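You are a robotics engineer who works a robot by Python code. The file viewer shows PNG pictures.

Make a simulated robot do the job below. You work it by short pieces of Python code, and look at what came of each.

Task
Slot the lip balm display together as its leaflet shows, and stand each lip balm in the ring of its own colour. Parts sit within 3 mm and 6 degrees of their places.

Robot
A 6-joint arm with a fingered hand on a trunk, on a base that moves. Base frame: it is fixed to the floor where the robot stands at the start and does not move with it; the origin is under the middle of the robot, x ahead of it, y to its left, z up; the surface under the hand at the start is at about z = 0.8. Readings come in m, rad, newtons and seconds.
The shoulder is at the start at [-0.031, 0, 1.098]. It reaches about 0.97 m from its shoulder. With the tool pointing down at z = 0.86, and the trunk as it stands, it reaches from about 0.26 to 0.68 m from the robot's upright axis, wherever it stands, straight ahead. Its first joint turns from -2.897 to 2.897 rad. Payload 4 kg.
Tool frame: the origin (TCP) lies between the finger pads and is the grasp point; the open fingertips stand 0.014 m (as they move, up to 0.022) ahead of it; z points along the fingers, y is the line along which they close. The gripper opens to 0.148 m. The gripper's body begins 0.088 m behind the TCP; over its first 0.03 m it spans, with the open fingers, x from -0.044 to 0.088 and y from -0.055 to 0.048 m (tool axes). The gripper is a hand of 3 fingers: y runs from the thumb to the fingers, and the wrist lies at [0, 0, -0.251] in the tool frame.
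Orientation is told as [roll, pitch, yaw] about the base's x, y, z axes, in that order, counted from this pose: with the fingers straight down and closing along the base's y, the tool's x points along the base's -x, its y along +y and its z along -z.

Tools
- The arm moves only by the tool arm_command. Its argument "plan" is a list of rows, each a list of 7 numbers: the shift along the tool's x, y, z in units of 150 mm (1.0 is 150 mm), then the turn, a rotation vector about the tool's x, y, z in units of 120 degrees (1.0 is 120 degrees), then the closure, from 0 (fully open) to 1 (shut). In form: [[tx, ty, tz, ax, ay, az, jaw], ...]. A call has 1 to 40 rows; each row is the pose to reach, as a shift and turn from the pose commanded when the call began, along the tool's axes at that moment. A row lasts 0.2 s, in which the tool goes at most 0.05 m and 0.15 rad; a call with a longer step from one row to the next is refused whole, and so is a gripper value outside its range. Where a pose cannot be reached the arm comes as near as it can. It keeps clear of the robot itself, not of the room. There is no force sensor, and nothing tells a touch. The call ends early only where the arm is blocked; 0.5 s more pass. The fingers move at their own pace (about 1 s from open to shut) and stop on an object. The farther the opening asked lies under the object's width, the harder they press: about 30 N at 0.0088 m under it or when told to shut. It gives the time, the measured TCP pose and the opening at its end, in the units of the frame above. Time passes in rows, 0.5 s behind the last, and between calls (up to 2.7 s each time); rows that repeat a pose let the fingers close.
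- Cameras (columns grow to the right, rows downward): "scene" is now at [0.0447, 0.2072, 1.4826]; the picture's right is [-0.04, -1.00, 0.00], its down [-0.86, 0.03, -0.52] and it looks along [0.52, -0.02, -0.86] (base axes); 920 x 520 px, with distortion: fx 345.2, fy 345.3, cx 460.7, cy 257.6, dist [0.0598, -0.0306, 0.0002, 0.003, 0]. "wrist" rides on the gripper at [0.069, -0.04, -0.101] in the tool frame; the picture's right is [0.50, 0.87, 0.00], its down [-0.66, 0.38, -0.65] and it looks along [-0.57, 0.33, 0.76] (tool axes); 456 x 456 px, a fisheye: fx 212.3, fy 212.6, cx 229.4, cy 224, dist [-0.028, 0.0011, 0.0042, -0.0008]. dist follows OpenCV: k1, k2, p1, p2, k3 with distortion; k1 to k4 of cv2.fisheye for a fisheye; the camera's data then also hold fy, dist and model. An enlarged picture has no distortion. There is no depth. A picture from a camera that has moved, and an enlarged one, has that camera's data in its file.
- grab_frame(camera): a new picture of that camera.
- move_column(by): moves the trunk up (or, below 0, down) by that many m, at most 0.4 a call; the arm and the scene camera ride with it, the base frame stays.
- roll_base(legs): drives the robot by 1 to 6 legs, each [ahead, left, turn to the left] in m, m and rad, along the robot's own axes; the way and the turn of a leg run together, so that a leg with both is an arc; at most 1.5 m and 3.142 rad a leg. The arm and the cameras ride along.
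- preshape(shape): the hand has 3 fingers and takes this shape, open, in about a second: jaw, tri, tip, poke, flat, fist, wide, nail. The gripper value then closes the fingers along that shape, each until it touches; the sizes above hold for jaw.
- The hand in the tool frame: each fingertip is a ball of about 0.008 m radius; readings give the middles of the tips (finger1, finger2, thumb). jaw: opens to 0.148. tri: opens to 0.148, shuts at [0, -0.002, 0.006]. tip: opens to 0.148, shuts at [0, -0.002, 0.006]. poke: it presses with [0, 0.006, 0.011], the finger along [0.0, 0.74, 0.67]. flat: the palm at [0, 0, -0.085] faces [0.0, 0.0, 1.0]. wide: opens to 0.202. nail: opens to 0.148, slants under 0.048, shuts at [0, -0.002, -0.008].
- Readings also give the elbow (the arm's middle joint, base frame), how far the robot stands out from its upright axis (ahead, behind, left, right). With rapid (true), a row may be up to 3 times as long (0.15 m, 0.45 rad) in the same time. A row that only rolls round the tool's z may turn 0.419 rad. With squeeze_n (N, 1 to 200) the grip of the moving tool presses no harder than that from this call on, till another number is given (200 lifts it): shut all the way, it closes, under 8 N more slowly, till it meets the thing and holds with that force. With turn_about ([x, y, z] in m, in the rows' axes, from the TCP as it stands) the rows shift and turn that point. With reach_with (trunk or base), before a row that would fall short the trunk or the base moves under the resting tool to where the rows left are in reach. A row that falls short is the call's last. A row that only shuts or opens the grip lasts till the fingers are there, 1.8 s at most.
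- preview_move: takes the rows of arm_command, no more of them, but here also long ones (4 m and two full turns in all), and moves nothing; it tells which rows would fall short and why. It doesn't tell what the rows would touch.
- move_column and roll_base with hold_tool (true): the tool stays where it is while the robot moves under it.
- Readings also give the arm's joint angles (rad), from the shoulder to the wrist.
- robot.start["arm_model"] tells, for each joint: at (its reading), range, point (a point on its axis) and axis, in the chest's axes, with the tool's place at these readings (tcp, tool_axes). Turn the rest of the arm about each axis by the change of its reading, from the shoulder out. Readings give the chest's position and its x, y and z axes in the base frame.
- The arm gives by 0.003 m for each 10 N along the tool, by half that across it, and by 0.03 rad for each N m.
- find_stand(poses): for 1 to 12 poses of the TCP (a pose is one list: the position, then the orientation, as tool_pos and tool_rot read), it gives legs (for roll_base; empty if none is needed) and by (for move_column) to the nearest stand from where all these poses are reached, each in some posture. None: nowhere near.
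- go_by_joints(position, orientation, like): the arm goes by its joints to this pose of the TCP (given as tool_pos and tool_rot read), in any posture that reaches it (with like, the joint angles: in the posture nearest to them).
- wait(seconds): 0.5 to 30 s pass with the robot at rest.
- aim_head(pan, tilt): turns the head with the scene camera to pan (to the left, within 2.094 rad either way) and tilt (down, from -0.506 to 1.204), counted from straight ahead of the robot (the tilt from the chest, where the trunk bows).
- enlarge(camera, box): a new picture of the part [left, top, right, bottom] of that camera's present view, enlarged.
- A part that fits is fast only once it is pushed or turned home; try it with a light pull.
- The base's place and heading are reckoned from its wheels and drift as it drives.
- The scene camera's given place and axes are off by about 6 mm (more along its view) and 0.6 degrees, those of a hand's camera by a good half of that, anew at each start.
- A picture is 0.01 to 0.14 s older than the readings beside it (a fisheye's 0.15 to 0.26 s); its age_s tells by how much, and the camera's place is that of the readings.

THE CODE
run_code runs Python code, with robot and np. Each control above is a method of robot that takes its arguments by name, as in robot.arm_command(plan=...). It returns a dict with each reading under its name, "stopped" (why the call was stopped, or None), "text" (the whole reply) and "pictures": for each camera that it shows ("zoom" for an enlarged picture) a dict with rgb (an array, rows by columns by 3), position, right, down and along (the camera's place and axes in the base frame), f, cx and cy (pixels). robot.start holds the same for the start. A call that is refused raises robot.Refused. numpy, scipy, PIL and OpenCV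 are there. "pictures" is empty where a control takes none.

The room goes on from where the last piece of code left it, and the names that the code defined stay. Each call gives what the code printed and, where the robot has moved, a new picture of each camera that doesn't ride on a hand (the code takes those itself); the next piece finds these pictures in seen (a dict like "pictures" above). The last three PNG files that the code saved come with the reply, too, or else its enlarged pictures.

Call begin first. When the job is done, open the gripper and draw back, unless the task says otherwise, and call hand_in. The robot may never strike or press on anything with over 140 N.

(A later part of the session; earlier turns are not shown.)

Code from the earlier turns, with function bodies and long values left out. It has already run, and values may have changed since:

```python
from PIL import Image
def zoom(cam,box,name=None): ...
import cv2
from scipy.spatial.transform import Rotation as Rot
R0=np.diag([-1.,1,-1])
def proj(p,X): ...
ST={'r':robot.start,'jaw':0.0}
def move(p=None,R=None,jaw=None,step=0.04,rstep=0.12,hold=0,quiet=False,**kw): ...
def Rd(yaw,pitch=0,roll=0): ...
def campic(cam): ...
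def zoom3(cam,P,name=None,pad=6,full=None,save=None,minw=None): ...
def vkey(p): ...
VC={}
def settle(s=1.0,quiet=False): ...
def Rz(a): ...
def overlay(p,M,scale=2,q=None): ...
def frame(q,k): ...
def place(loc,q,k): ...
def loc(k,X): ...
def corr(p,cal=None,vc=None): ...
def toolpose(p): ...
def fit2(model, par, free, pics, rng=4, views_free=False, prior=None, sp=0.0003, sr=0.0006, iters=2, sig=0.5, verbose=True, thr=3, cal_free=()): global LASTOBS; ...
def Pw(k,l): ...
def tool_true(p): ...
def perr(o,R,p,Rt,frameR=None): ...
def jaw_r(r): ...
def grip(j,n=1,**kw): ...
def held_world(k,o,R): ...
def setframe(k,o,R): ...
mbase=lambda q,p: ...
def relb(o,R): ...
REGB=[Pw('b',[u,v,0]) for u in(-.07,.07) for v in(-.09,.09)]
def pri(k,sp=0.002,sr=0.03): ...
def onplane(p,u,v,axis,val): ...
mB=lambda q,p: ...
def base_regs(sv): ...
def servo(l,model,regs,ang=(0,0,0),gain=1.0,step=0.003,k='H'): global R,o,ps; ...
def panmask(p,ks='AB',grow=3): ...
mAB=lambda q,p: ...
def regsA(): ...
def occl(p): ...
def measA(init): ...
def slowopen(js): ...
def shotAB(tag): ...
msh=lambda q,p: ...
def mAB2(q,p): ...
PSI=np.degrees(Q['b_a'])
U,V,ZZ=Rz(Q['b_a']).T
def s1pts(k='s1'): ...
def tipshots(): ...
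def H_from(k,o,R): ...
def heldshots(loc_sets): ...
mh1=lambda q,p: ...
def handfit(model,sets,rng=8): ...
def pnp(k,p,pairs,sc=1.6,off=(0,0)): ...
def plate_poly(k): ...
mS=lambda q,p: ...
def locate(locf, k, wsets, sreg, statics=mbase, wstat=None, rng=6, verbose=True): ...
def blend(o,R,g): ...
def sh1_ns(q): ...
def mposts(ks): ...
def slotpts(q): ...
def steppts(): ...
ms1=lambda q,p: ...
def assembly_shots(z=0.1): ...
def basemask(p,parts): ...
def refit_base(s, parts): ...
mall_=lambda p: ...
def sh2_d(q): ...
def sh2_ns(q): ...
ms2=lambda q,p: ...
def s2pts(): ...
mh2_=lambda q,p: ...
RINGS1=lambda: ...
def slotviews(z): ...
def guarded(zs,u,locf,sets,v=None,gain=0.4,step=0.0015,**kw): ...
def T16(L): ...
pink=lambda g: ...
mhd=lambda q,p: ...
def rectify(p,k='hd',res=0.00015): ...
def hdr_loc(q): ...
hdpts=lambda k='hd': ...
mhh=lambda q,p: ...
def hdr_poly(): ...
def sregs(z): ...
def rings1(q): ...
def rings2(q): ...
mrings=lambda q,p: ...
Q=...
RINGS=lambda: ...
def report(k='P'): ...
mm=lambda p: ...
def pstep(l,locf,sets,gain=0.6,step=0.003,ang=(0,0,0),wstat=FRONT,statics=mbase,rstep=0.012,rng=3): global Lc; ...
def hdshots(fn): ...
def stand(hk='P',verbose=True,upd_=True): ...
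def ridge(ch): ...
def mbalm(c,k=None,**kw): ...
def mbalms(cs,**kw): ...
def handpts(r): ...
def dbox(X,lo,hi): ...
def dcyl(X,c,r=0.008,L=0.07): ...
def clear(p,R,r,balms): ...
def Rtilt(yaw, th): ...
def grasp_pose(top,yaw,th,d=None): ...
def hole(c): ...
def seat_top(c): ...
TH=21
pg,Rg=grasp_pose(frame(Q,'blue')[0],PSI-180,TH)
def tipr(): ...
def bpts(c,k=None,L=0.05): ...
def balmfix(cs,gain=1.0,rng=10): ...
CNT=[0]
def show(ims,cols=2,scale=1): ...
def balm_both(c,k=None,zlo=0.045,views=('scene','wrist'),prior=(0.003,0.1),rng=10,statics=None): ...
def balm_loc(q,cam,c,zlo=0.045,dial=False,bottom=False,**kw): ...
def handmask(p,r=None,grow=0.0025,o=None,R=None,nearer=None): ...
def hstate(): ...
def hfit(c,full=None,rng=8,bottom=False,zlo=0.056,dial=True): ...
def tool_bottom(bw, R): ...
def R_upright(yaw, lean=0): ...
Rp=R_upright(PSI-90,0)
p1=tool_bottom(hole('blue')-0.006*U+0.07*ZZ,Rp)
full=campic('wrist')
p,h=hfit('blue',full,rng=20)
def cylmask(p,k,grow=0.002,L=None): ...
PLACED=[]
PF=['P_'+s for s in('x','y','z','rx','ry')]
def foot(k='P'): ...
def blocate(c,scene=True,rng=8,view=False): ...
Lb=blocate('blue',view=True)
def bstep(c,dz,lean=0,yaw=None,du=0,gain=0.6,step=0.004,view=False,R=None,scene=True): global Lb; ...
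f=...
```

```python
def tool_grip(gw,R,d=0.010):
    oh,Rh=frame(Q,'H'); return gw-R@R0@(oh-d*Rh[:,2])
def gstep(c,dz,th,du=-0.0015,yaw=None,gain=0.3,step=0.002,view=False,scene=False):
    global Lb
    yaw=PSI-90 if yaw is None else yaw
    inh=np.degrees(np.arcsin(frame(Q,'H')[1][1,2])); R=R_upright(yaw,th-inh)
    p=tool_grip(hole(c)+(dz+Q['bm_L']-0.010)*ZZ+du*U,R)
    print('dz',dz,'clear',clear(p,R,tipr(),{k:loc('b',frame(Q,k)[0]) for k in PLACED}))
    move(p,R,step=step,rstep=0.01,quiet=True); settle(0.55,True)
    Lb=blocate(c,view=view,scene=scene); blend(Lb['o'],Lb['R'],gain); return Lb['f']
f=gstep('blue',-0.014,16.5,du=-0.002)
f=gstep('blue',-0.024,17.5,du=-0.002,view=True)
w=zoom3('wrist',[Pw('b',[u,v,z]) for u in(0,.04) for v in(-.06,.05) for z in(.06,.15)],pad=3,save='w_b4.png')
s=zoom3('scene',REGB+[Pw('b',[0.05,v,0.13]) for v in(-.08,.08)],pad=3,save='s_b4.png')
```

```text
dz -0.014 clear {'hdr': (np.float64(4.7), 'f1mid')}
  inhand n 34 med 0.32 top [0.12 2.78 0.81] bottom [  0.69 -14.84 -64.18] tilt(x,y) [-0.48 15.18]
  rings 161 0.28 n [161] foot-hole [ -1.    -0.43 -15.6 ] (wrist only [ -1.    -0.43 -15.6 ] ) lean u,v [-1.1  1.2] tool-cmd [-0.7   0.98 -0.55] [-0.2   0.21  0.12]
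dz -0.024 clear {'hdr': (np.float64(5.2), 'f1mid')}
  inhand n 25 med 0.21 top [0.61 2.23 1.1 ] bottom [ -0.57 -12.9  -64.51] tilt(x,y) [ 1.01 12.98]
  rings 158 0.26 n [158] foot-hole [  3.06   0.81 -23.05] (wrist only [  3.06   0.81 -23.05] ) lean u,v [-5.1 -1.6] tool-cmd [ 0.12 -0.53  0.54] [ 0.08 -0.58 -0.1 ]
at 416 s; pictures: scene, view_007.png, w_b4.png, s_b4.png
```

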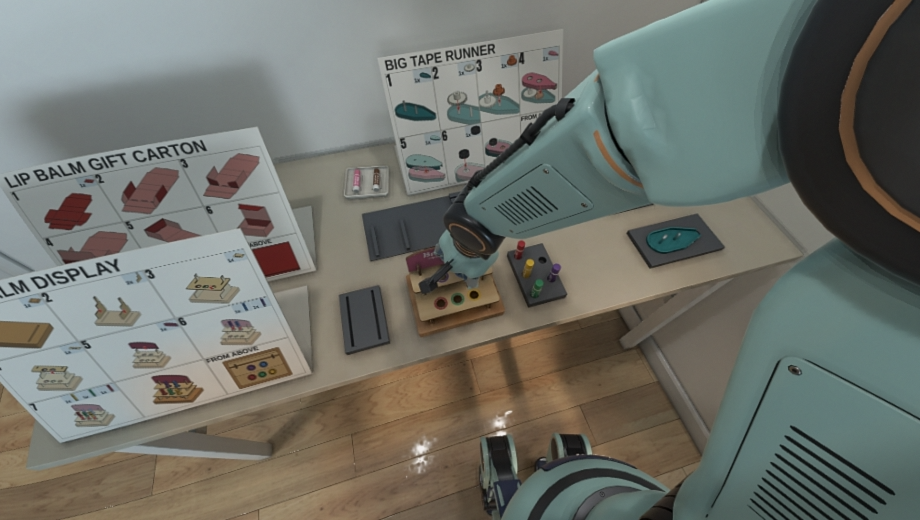

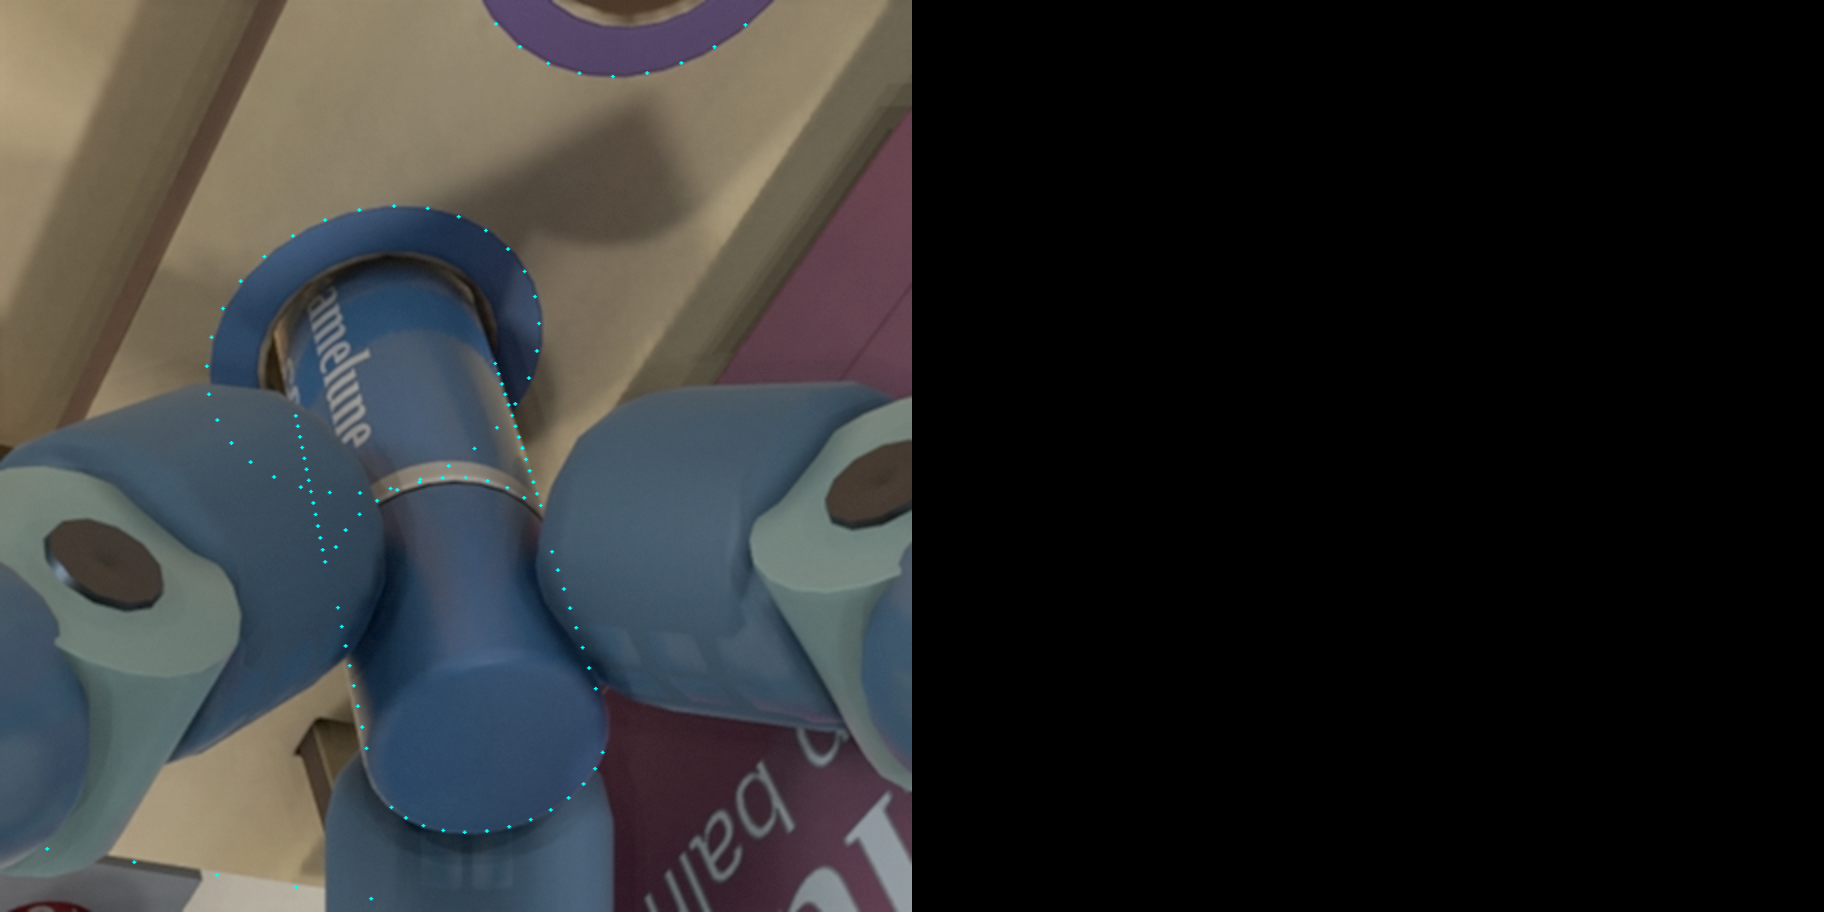

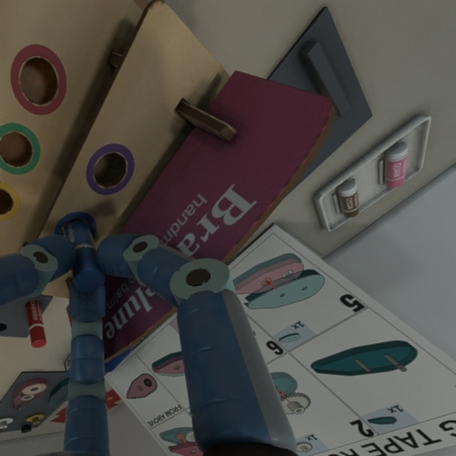

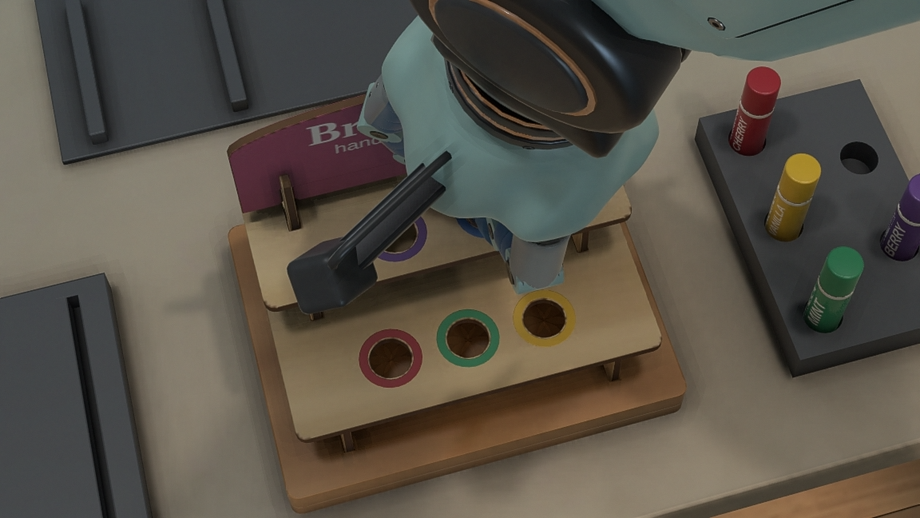

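```python
def setH(top,tilt):
    ax=np.sin(np.radians(tilt)); ax=np.array([ax[0],ax[1],np.sqrt(1-ax@ax)]); oh,Rh=frame(Q,'H')
    v=np.cross(Rh[:,2],ax); setframe('H',np.array(top)/1000,Rot.from_rotvec(v).as_matrix()@Rh)
setH([0.2,2.27,2.0],[0.54,13.83]); print(hstate())
def ringfix(gain=0.4):
    full=campic('wrist'); o_,R_=toolpose(full)
    wr=zoom3('wrist',[Pw('s1',[-.07,v,0]) for v in(-.05,.06)]+[Pw('s2',[-0.005,v,0]) for v in(-.035,.06)],full=full,pad=3)
    c0=corr(wr,vc=np.zeros(6))['position']; dR=ST['cR']@R_.T
    VC[vkey(wr)]=0.6*np.concatenate([ST['cp']-c0-dR@(o_-c0),Rot.from_matrix(dR).as_rotvec()])
    setframe('P',*held_world('H',*tool_true(wr)))
    m=handmask(wr,grow=0.003)|cylmask(wr,'P')
    for k in PLACED: m|=cylmask(wr,k,L=0.04)
    wr['mask']=m
    fit2(mrings,Q,[],[wr],rng=6,iters=3,views_free=True,sp=0.002,sr=0.003,verbose=False)
    o,R=tool_true(wr); setframe('P',*held_world('H',o,R)); e=perr(o,R,ST['cp'],ST['cR'])
    print('  rings',len(LASTOBS[1][0]),round(np.median(np.abs(LASTOBS[1][0])),2),'tool-cmd',np.round(e[0],2),np.round(e[1],2),end=' ')
    blend(o,R,gain); return full
def gstep(c,dz,th,du=-0.0015,yaw=None,gain=0.3,step=0.002):
    yaw=PSI-90 if yaw is None else yaw
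    inh=np.degrees(np.arcsin(frame(Q,'H')[1][1,2])); R=R_upright(yaw,0 if th is None else th-inh)
    p=tool_grip(hole(c)+(dz+Q['bm_L']-0.010)*ZZ+du*U,R)
    print('dz',dz,'clear',{k:(float(v[0]),v[1]) for k,v in clear(p,R,tipr(),{k:loc('b',frame(Q,k)[0]) for k in PLACED}).items()})
    move(p,R,step=step,rstep=0.01,quiet=True); settle(0.55,True)
    full=ringfix(gain); f=loc('b',foot())-loc('b',hole(c)); ax=frame(Q,'b')[1].T@frame(Q,'P')[1][:,2]
    print('foot-hole',np.round(f*1000,2),'lean',np.round(np.degrees(np.arcsin(ax[:2])),1))
    z=zoom('wrist',[180,140,280,240],None) if False else dict(robot.enlarge(camera='wrist',box=[180,140,280,240])['pictures']['zoom'])
    return f,z
f,za=gstep('blue',-0.027,16.3,du=-0.0019)
f,zb=gstep('blue',-0.0298,16.3,du=-0.0019,step=0.001)
show([za,zb],2,1.5)
```

```text
top [0.2  2.27 2.  ] bottom [ -0.43 -13.83 -63.38] tilt(x,y) [ 0.54 13.83]
dz -0.027 clear {'hdr': (3.1, 'f1mid'), 'post': (14.2, 'f2dist')}
  rings 156 0.28 tool-cmd [-0.64  0.34  0.09] [-0.05 -0.24 -0.02] foot-hole [  0.21   0.28 -26.83] lean [-2.7  0.1]
dz -0.0298 clear {'hdr': (2.1, 'f1prox'), 'post': (12.9, 'f2dist')}
  rings 153 0.27 tool-cmd [0.41 0.12 0.03] [-0.06 -0.22 -0.04] foot-hole [  1.24   0.05 -29.7 ] lean [-2.7  0.1]
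at 420 s; pictures: scene, view_008.png
```

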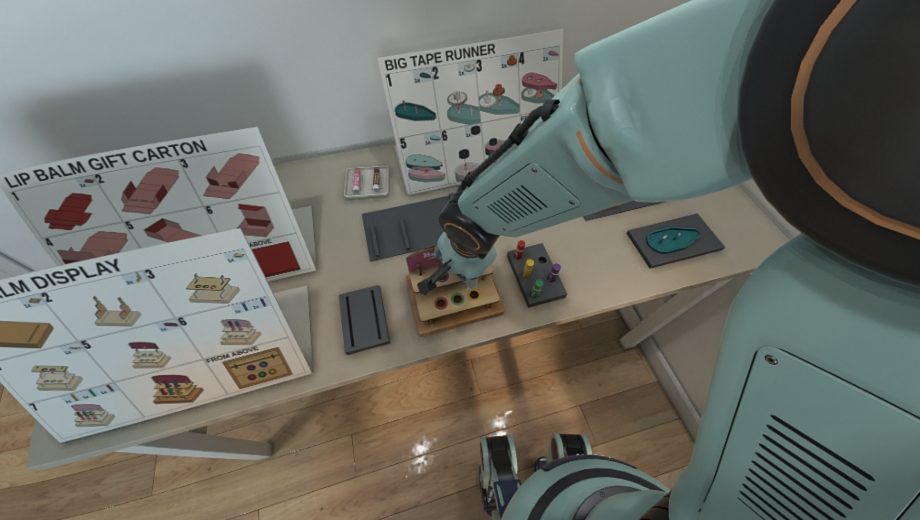

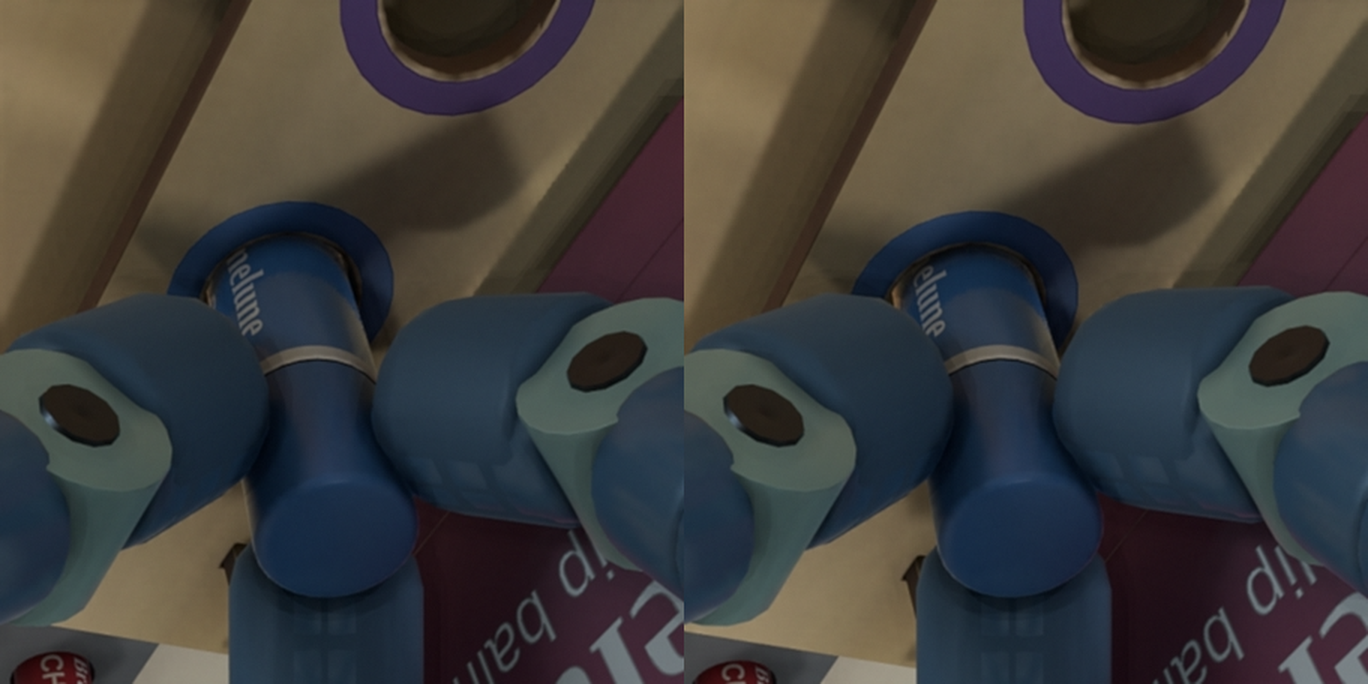

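```python
def retilt(th,yaw=None,**kw):
    yaw=PSI-90 if yaw is None else yaw
    c=ST['cp']+0.0058*ST['cR'][:,2]; R=Rtilt(yaw,th); move(c-0.0058*R[:,2],R,rstep=0.02,quiet=True,**kw)
move(ST['cp']-0.0005*U-0.0002*ZZ,ST['cR'],quiet=True)
grip(1.0,squeeze_n=1.5)
slowopen((0.97,0.94,0.915,0.89)); print(tipr())
za=dict(robot.enlarge(camera='wrist',box=[180,140,280,240])['pictures']['zoom'])
retilt(21)
move(ST['cp']+0.001*U,ST['cR'],quiet=True)
slowopen((0.865,)); print(tipr())
zb=dict(robot.enlarge(camera='wrist',box=[180,140,280,240])['pictures']['zoom'])
show([za,zb],2,1.5)
```

```text
jaw 1.0 gap 0.0131 [[13.0, 6.6, 6.0], [-12.4, 6.7, 5.6], [0.5, -15.4, 6.7]] [0.3732, 0.1899, 0.915]
0.015997181504338428
0.01781846586017267
at 427 s; pictures: scene, view_009.png
```

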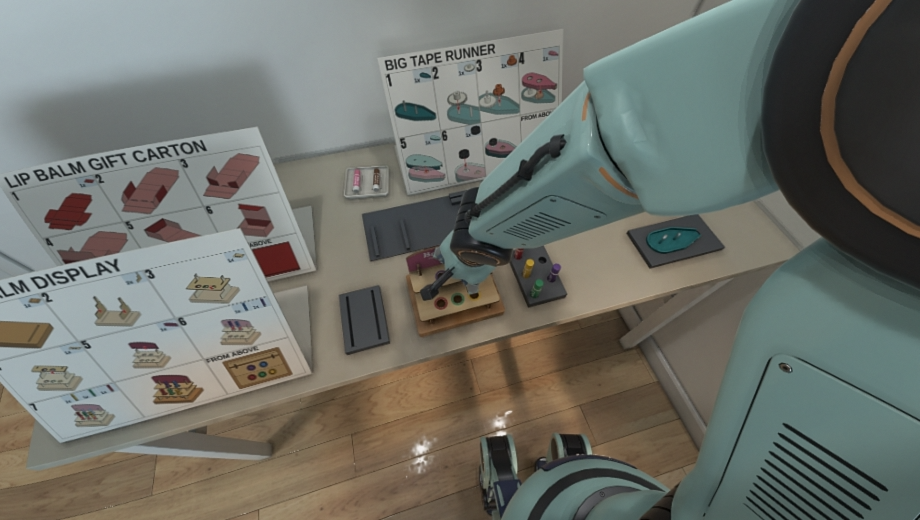

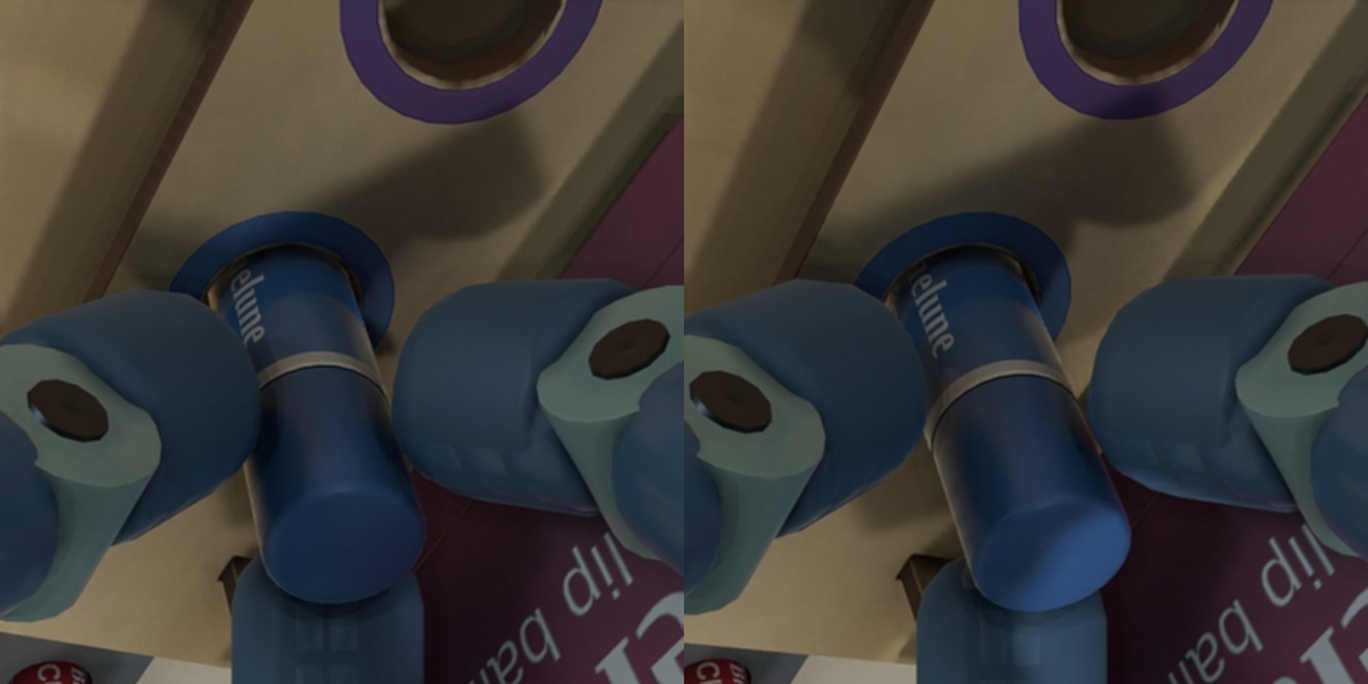

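```python
def leave():
    move(ST['cp']+0.025*ZZ,ST['cR'],step=0.004,quiet=True)
    move([ST['cp'][0]-0.008,ST['cp'][1],Q['b_z']+0.19],ST['cR'],step=0.02,quiet=True)
def approach(c,th,yaw=None,r=0.020):
    global pg,Rg
    yaw=PSI-180 if yaw is None else yaw
    pg,Rg=grasp_pose(frame(Q,c)[0],yaw,th)
    move([pg[0],pg[1],Q['b_z']+0.19],Rg,jaw=jaw_r(r),step=0.025,rstep=0.1,quiet=True)
    move(pg+0.05*ZZ,Rg,step=0.02,quiet=True); settle(0.7)
def check(new=None):
    if new: 
        setframe(new,seat_top(new),frame(Q,'b')[1])
        if new not in PLACED: PLACED.append(new)
    s=zoom3('scene',REGB+[Pw('b',[0.05,v,0.13]) for v in(-.08,.08)],pad=3)
    hm=handmask(s,grow=0.004); bm=np.zeros_like(hm)
    for k in PLACED: bm|=cylmask(s,k,L=0.04)
    fit2(mbase,Q,[],[dict(s,mask=basemask(s,['s1','s2'])|hm)],rng=4,iters=2,views_free=True,sp=0.0005,sr=0.0005,verbose=False)
    print('view corr',np.round(VC[vkey(s)]*1000,2),'base med',round(np.median(np.abs(LASTOBS[1][0])),2))
    Q.update(fit2(mrings,Q,['s1_x','s1_y','s1_a','s2_x','s2_y','s2_a'],[dict(s,mask=hm|bm)],rng=6,iters=3,verbose=False))
    Q.update(fit2(lambda q,p:place(hdr_loc,q,'hd'),Q,['hd_x','hd_y','hd_a'],[dict(s,mask=hm|bm)],rng=6,iters=3,verbose=False))
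    for k in('s1','s2','hd'): print(k,relb(*frame(Q,k)))
    for k in PLACED:
        Q.update(fit2(mbalm(k,zlo=0.033),Q,[k+'_x',k+'_y'],[dict(s,mask=hm)],rng=6,iters=3,verbose=False))
        print(k,'top - seat',np.round((loc('b',frame(Q,k)[0])-loc('b',seat_top(k)))*1000,2),'med',round(np.median(np.abs(LASTOBS[1][0])),2))
    CNT[0]+=1; Image.fromarray(overlay(s,mbalms(PLACED,zlo=0.033)(Q,s),2)).save(f'chk{CNT[0]}.png')
leave(); approach('purple',TH); check('blue')
```

```text
settled [0.3857, -0.001, 0.9167] [  20.91   -0.29 -165.93] gap 0.0231 err mm [-0.48 -0.13 -1.93] deg [0.01 0.3  0.03]
view corr [ 0.01 -0.04 -0.01  0.    0.   -0.04] base med 0.08
s1 (array([22.62,  0.34, 31.3 ]), array([0.  , 0.  , 0.06]))
s2 (array([35.08,  0.31, 61.3 ]), array([0. , 0. , 0.3]))
hd (array([34.56, -0.07, 71.85]), array([0.1 , 0.3 , 0.14]))
blue top - seat [-0.7   0.06  0.  ] med 0.43
at 436 s; pictures: scene, chk10.png
```

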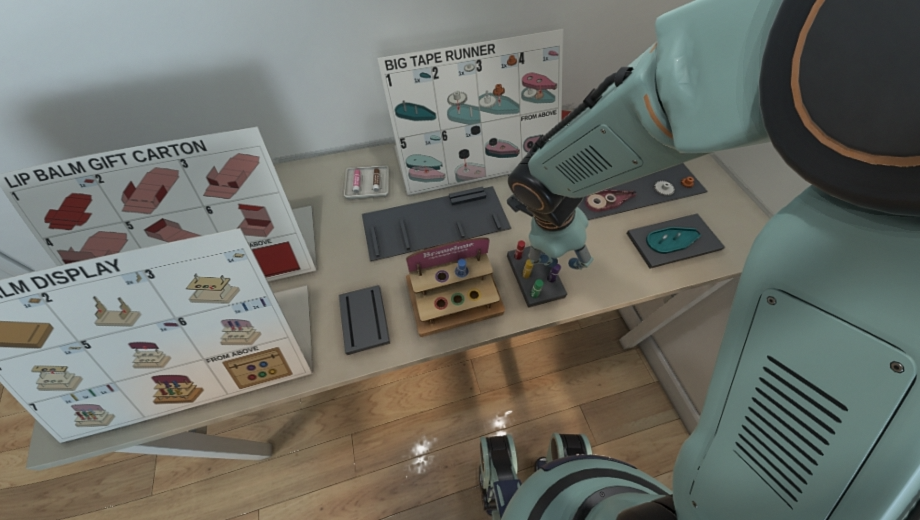

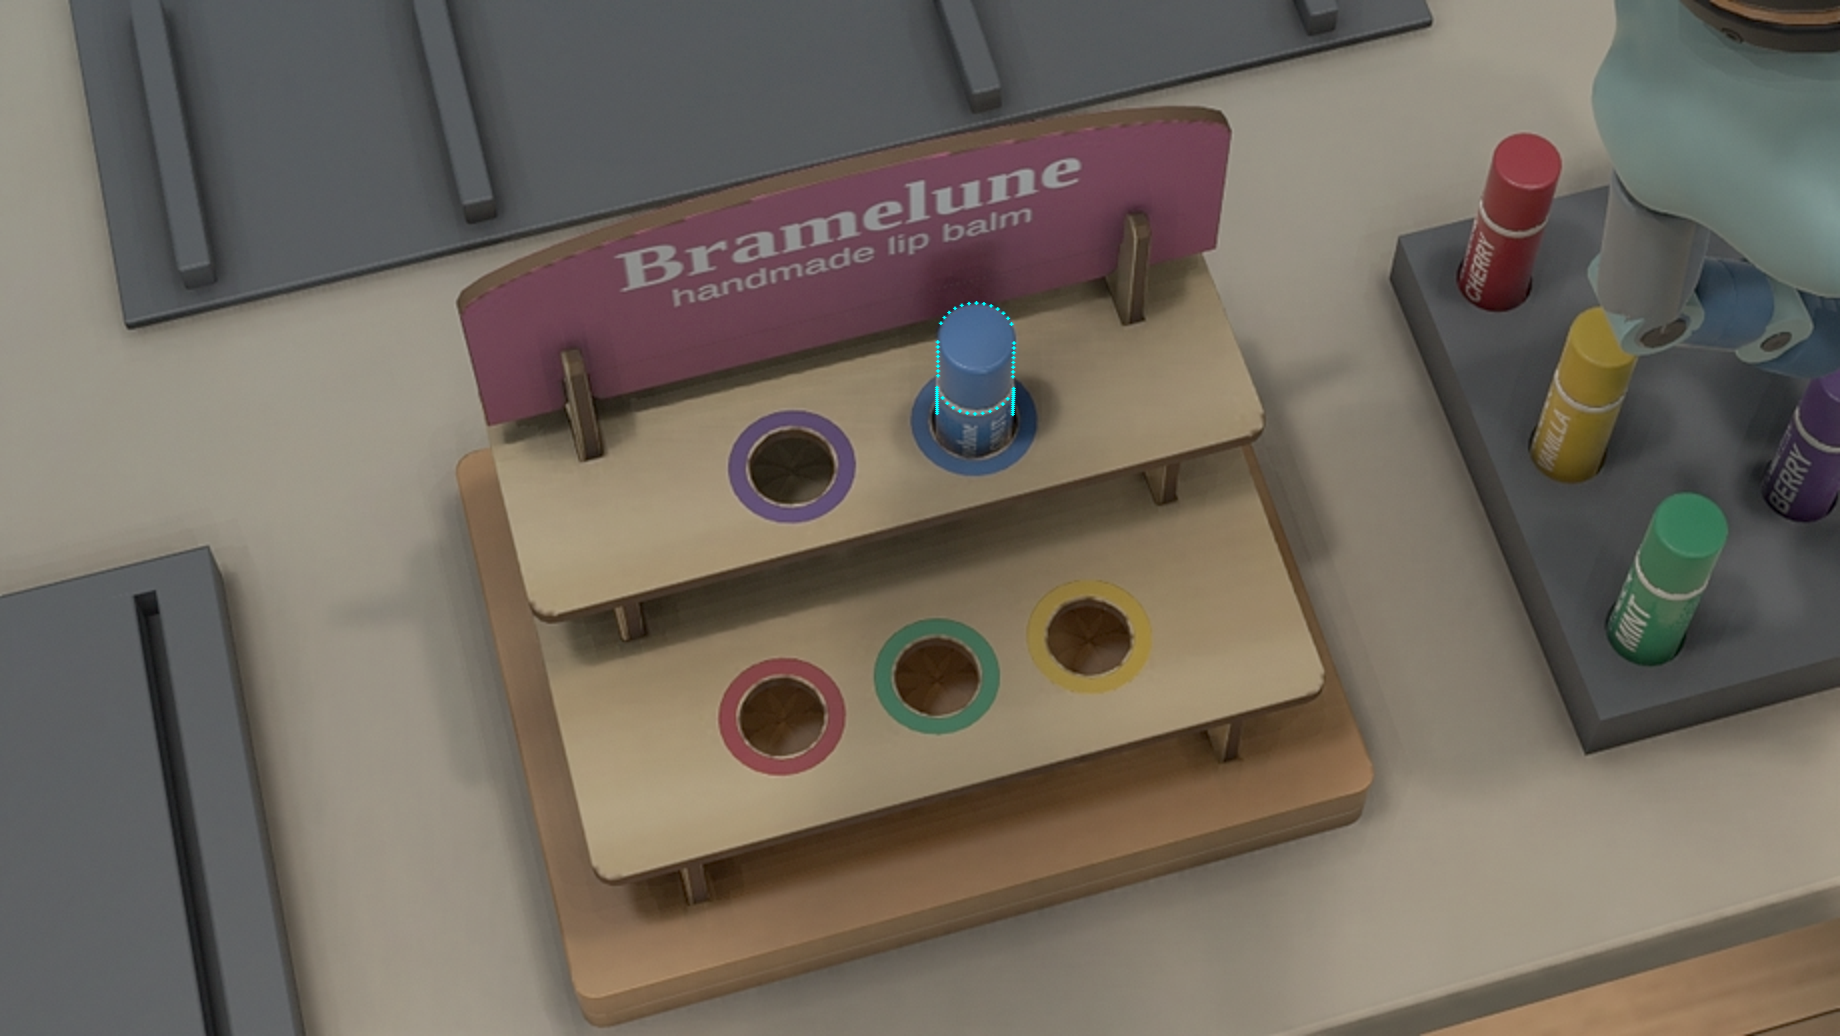

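```python
def descend(c,others):
    p=balmfix([c]+others,0.8)
    move(pg+0.022*ZZ,Rg,step=0.008,quiet=True); settle(0.7,True)
    p=balmfix([c]+others,0.6)
    move(pg,Rg,step=0.004,quiet=True); settle(0.7,True)
    p=balmfix([c]+others[:1],0.5,rng=6)
    s=zoom3('scene',bpts(c)+[pg+0.06*ZZ],pad=10)
    show([s['rgb'][:,160:760],overlay(p,mbalms([c]+others[:1])(Q,p),1)],2,1.5)
descend('purple',['yellow','red'])
```

```text
fix n 166 med 0.23 vision-cmd mm [-1.85 -1.99 -1.46] deg [-0.11  0.23  0.05] | corr [ 0.98 -0.51 -0.37] [-0.19 -0.09  0.04]
fix n 168 med 0.23 vision-cmd mm [1.63 0.13 1.28] deg [-0.01  0.42  0.11] | corr [ 0.23 -0.71  0.26] [-0.12  0.09  0.16]
fix n 103 med 0.34 vision-cmd mm [-0.03  0.34 -1.39] deg [ 0.06 -0.17  0.15] | corr [-0.46 -1.68 -1.11] [0.13 0.03 0.22]
at 440 s; pictures: scene, view_011.png
```

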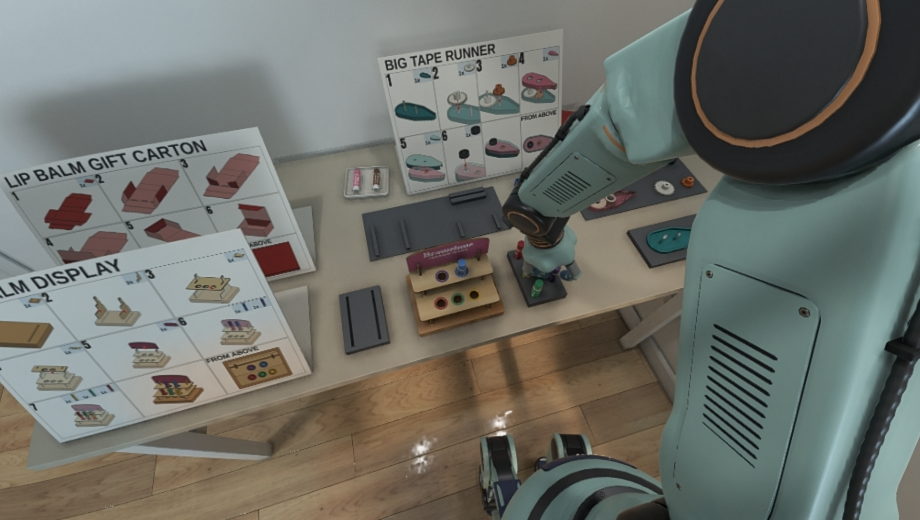

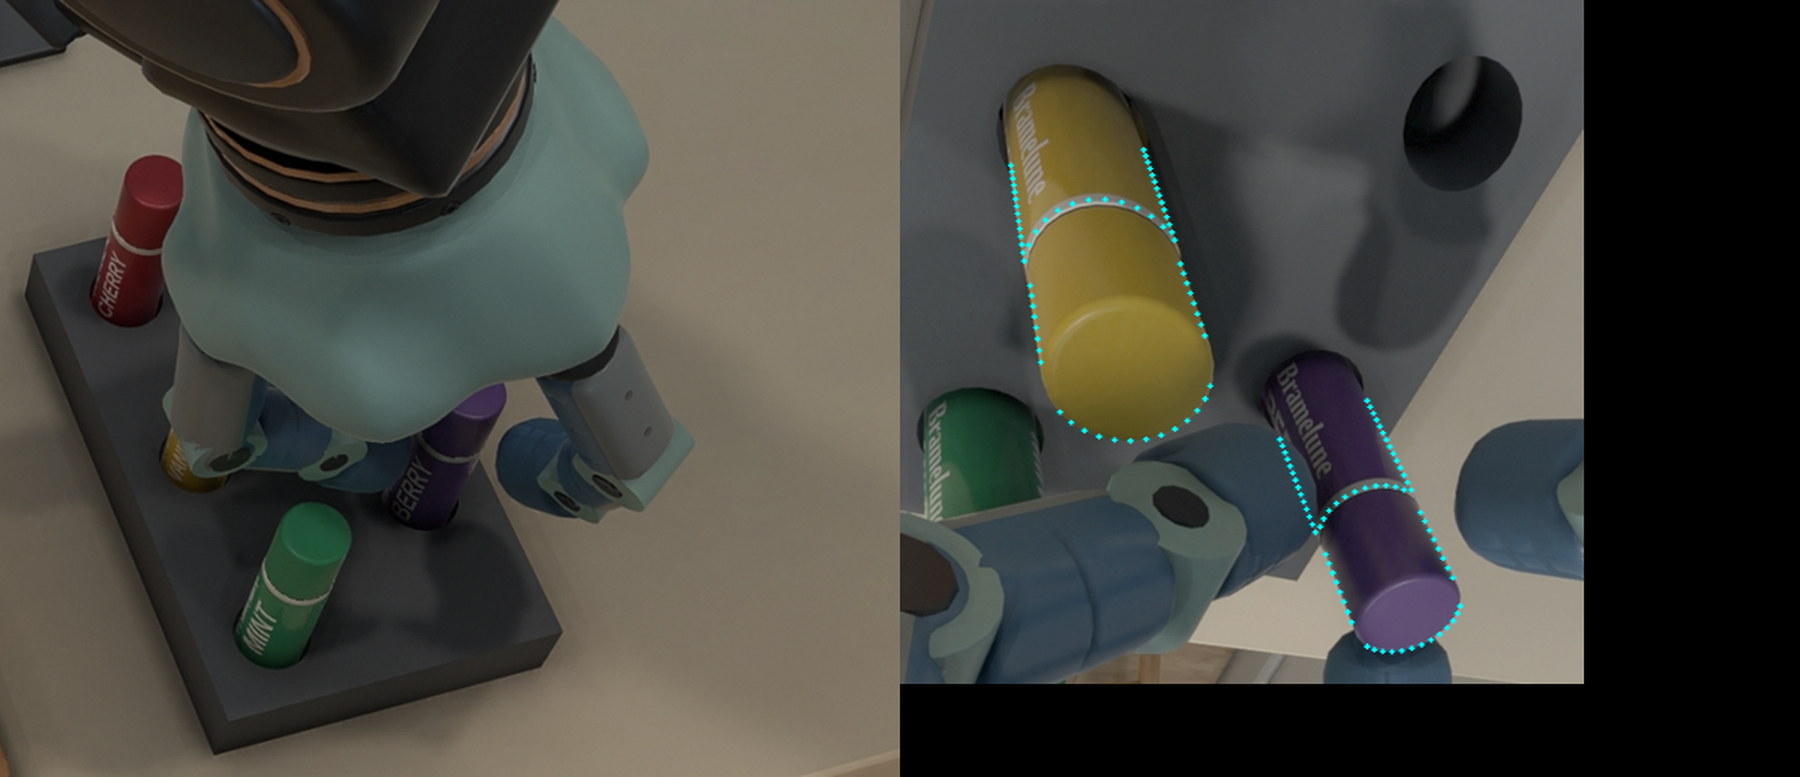

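```python
def pick(c):
    move(pg,Rg,step=0.002,quiet=True); settle(0.6,True)
    grip(1.0,squeeze_n=3); settle(2.0,True)
    setframe('P',*frame(Q,c)); H_from('P',ST['cp'],ST['cR'])
    hfit(c,rng=20,zlo=0.045,dial=False)
    move(ST['cp']+0.008*ZZ,ST['cR'],step=0.002,quiet=True)
    move(ST['cp']+0.03*ZZ,ST['cR'],step=0.004,quiet=True); settle(1.0,True)
    full=campic('wrist'); hfit(c,full,rng=20); p,h=hfit(c,full,rng=6)
    setframe('P',*held_world('H',ST['cp'],ST['cR'])); s=zoom3('scene',bpts(c,'P',0.07),pad=6)
    show([overlay(h,mbalm(c,'H',zlo=0.056,dial=True,bottom=True)(Q,h),2),overlay(s,mbalm(c,'P',zlo=0.056,dial=True,bottom=True)(Q,s),2)[62:974,464:1376]],2,1)
pick('purple')
```

```text
jaw 1.0 gap 0.0127 [[12.1, 6.2, 6.1], [-12.5, 6.3, 5.7], [0.9, -15.6, 5.9]] [0.388, 0.0009, 0.8697]
  inhand n 31 med 0.24 top [1.01 3.15 0.79] bottom [  1.84 -18.63 -62.93] tilt(x,y) [-0.71 18.87]
  inhand n 53 med 0.18 top [0.9  3.33 0.89] bottom [  1.22 -17.54 -63.13] tilt(x,y) [-0.28 18.05]
  inhand n 51 med 0.23 top [0.92 3.42 0.89] bottom [  1.19 -17.57 -63.09] tilt(x,y) [-0.23 18.16]
at 448 s; pictures: scene, view_012.png
```

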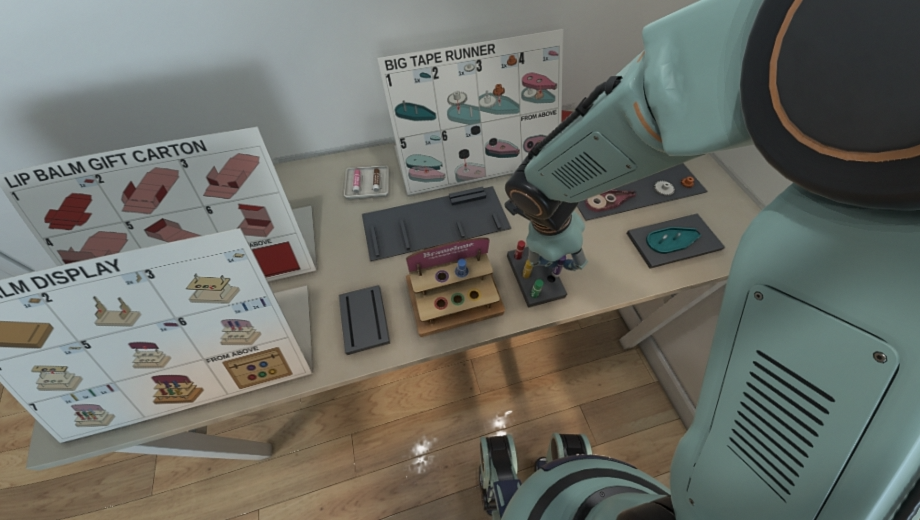

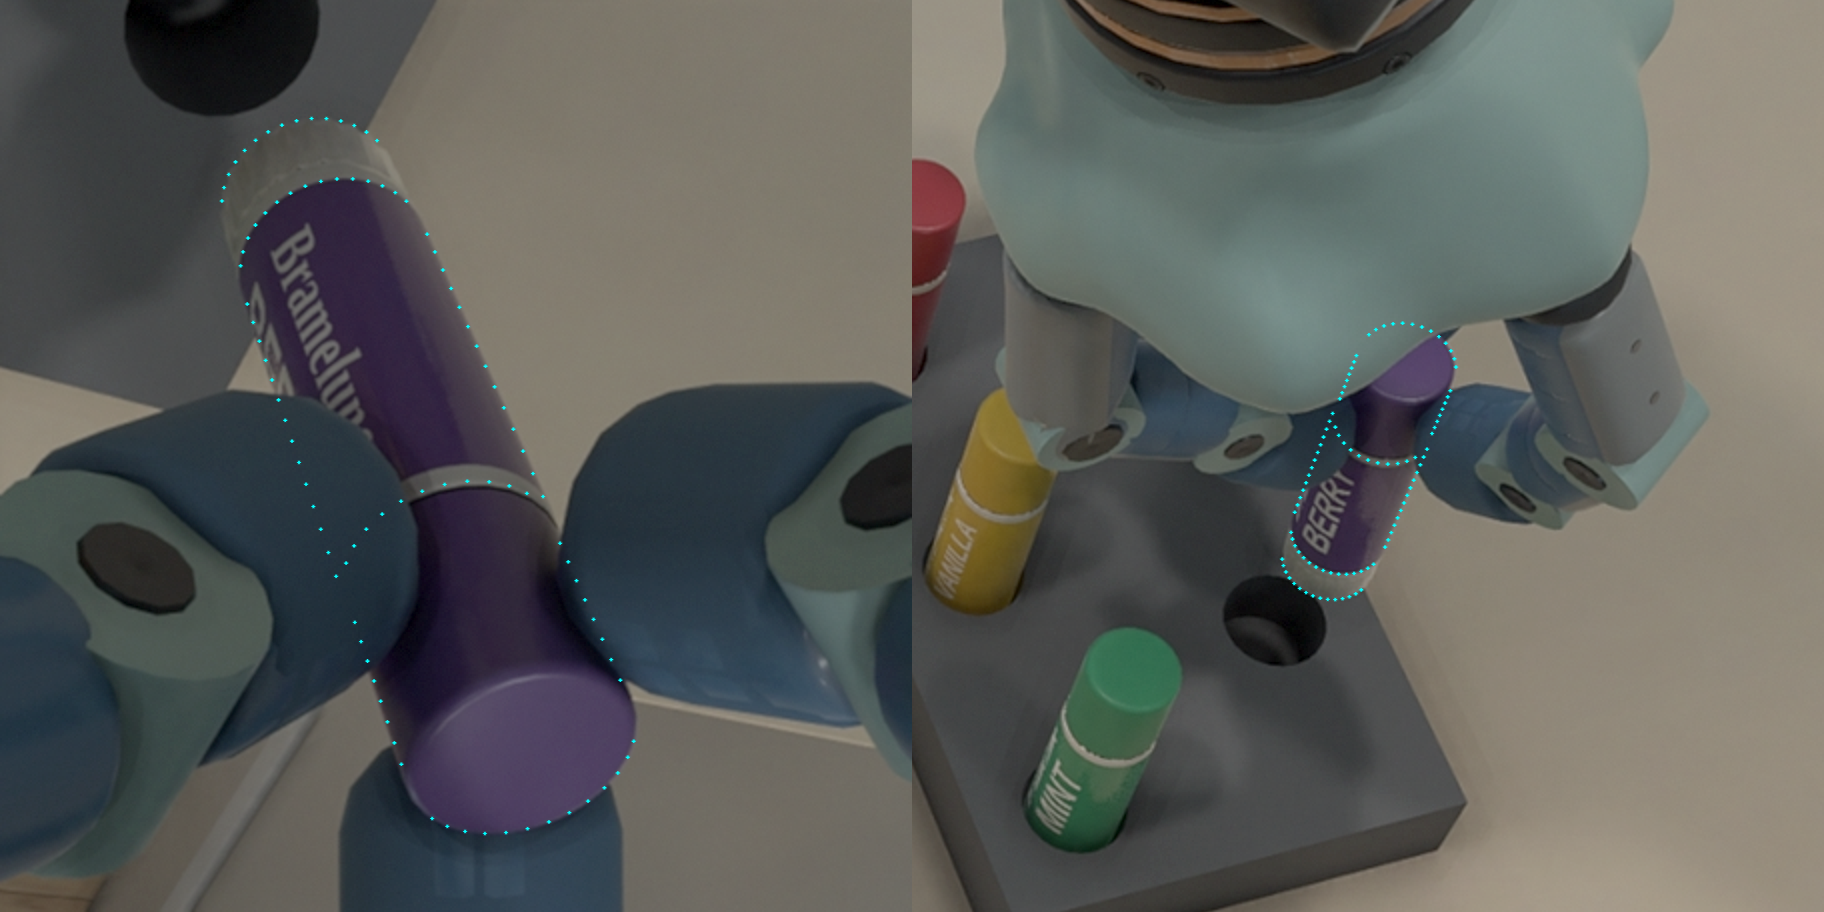

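```python
def carry(c,yaw=None,dz=0.025):
    global Lb
    Rp=R_upright(PSI-90 if yaw is None else yaw,0)
    move([ST['cp'][0],ST['cp'][1],Q['b_z']+0.2],ST['cR'],step=0.03,quiet=True)
    h=hole(c).copy(); h[2]=Q['b_z']+0.132
    move(tool_bottom(h-0.006*U,Rp),Rp,step=0.03,rstep=0.13,quiet=True)
    move(tool_bottom(hole(c)-0.002*U+dz*ZZ,Rp),Rp,step=0.015,quiet=True); settle(0.6,True)
    hfit(c,rng=25); Lb=blocate(c); blend(Lb['o'],Lb['R'],0.8)
def enter(c,lean,yaw=None,du=0.0):
    f=bstep(c,0.003,lean=lean,du=du,step=0.008,yaw=yaw)
    for i in range(4):
        if np.hypot(f[0]-du,f[1])<0.0006 and i>0: break
        f=bstep(c,0.002,lean=lean,du=du,yaw=yaw,gain=0.5)
    if np.hypot(f[0]-du,f[1])<0.0007:
        f=bstep(c,-0.004,R=ST['cR'],du=du,step=0.002,view=True,gain=0.3)
    print(hstate())
carry('purple'); enter('purple',1.5,du=-0.0002)
```

```text
inhand n 52 med 0.33 top [0.26 2.23 1.4 ] bottom [  2.13 -12.18 -64.35] tilt(x,y) [-1.6  12.36]
  inhand n 68 med 0.37 top [0.26 2.17 1.33] bottom [  2.2  -12.21 -64.43] tilt(x,y) [-1.65 12.33]
  rings 163 0.14 n [163, 68] foot-hole [ 6.14  0.51 26.91] (wrist only [ 6.14  0.51 26.91] ) lean u,v [-5.7  1.2] tool-cmd [2.83 1.33 1.54] [ 0.21  0.16 -0.33]
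  inhand n 45 med 0.45 top [-0.13  2.13  1.95] bottom [  3.23 -12.04 -63.8 ] tilt(x,y) [-2.86 12.15]
  rings 131 0.15 n [131, 45, 1] foot-hole [-1.58 -0.49  3.64] (wrist only [-1.48 -0.5   3.58] ) lean u,v [-1.7  1.2] tool-cmd [-1.39  0.49 -0.06] [ 0.06 -0.09  0.03]
  inhand n 58 med 0.28 top [0.57 2.81 0.98] bottom [  3.63 -13.06 -64.39] tilt(x,y) [-2.6  13.63]
  rings 126 0.16 n [126, 58, 9] foot-hole [-2.01 -0.6   1.88] (wrist only [-1.95 -0.68  1.77] ) lean u,v [-0.2 -0.1] tool-cmd [-1.13 -0.07  0.71] [-0.18 -0.08 -0.02]
  inhand n 58 med 0.31 top [0.98 2.73 1.1 ] bottom [  3.26 -12.67 -64.41] tilt(x,y) [-1.94 13.23]
  rings 126 0.16 n [126, 58, 8] foot-hole [0.04 1.3  1.9 ] (wrist only [0.06 1.29 1.88] ) lean u,v [-2.  -0.9] tool-cmd [-0.28  0.76 -0.15] [ 0.18 -0.11  0.14]
  inhand n 59 med 0.29 top [1.23 3.   0.94] bottom [  1.36 -13.64 -64.3 ] tilt(x,y) [-0.12 14.31]
  rings 135 0.16 n [135, 59, 10] foot-hole [-0.12  1.58  1.54] (wrist only [-0.12  1.59  1.57] ) lean u,v [-0.5 -1.8] tool-cmd [ 0.96 -0.23 -0.35] [-0.08 -0.06  0.12]
  inhand n 58 med 0.3 top [1.23 2.96 0.86] bottom [  1.37 -13.62 -64.41] tilt(x,y) [-0.12 14.25]
  rings 134 0.16 n [134, 58, 3] foot-hole [0.75 0.19 1.4 ] (wrist only [0.77 0.17 1.36] ) lean u,v [-1.5 -0.1] tool-cmd [ 0.96  0.03 -0.54] [ 0.15  0.04 -0.19]
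top [1.22 2.95 0.88] bottom [  1.36 -13.62 -64.39] tilt(x,y) [-0.12 14.24]
at 461 s; pictures: scene, 1477_zoom.png, 1478_zoom.png, 1480_zoom.png
```

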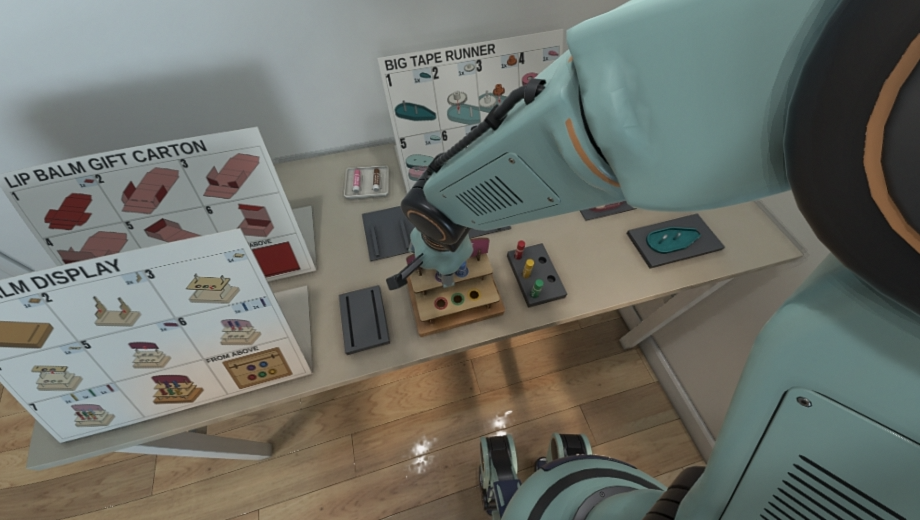

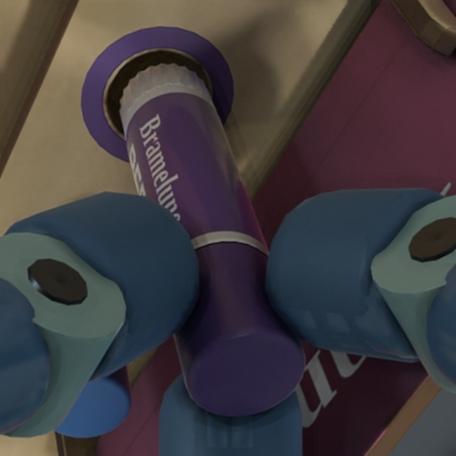

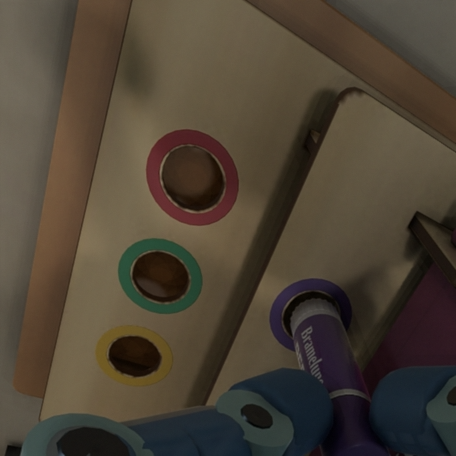

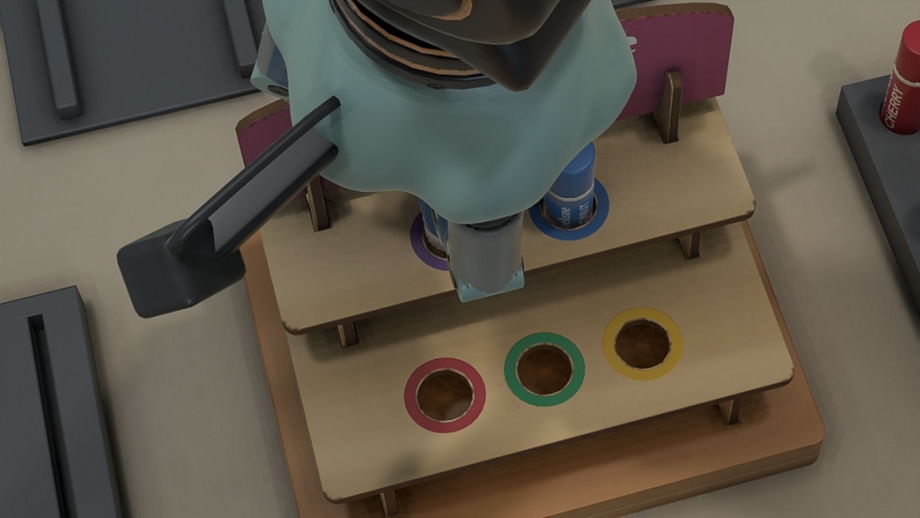

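```python
c='purple'
for i in range(3):
    f=bstep(c,0.0015,R=ST['cR'],du=-0.0002,gain=0.4)
    if np.hypot(f[0]+0.0002,f[1])<0.0006: break
if np.hypot(f[0]+0.0002,f[1])<0.0007:
    f=bstep(c,-0.004,R=ST['cR'],du=-0.0002,step=0.002,view=True,gain=0.3)
print(hstate())
```

```text
inhand n 60 med 0.37 top [1.1  3.06 0.78] bottom [  1.69 -13.55 -64.48] tilt(x,y) [-0.51 14.28]
  rings 134 0.16 n [134, 60, 1] foot-hole [ 0.89 -0.15  1.33] (wrist only [ 0.89 -0.16  1.3 ] ) lean u,v [-1.5  0.3] tool-cmd [ 1.06  0.1  -0.11] [ 0.07  0.05 -0.1 ]
  inhand n 59 med 0.24 top [1.09 3.12 0.72] bottom [  1.75 -13.55 -64.52] tilt(x,y) [-0.57 14.33]
  rings 133 0.15 n [133, 59, 2] foot-hole [ 0.14 -0.56  1.8 ] (wrist only [ 0.16 -0.58  1.77] ) lean u,v [-1.5  0.3] tool-cmd [ 0.33 -0.52  0.33] [ 0.02  0.   -0.07]
  inhand n 60 med 0.27 top [1.05 3.06 0.81] bottom [  1.73 -13.55 -64.44] tilt(x,y) [-0.58 14.29]
  rings 135 0.14 n [135, 60, 2] foot-hole [ 0.15 -0.54  1.85] (wrist only [ 0.16 -0.56  1.82] ) lean u,v [-1.5  0.3] tool-cmd [ 0.39 -0.58  0.29] [ 0.01  0.01 -0.04]
  inhand n 45 med 0.25 top [1.1  3.1  0.69] bottom [  1.85 -13.52 -64.56] tilt(x,y) [-0.64 14.29]
  rings 125 0.14 n [125, 45] foot-hole [-0.18 -0.44 -4.58] (wrist only [-0.18 -0.44 -4.58] ) lean u,v [-1.4  0.4] tool-cmd [ 0.   -0.34 -0.45] [ 0.03  0.04 -0.03]
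top [1.1  3.1  0.69] bottom [  1.85 -13.52 -64.56] tilt(x,y) [-0.64 14.29]
at 465 s; pictures: scene, view_013.png
```

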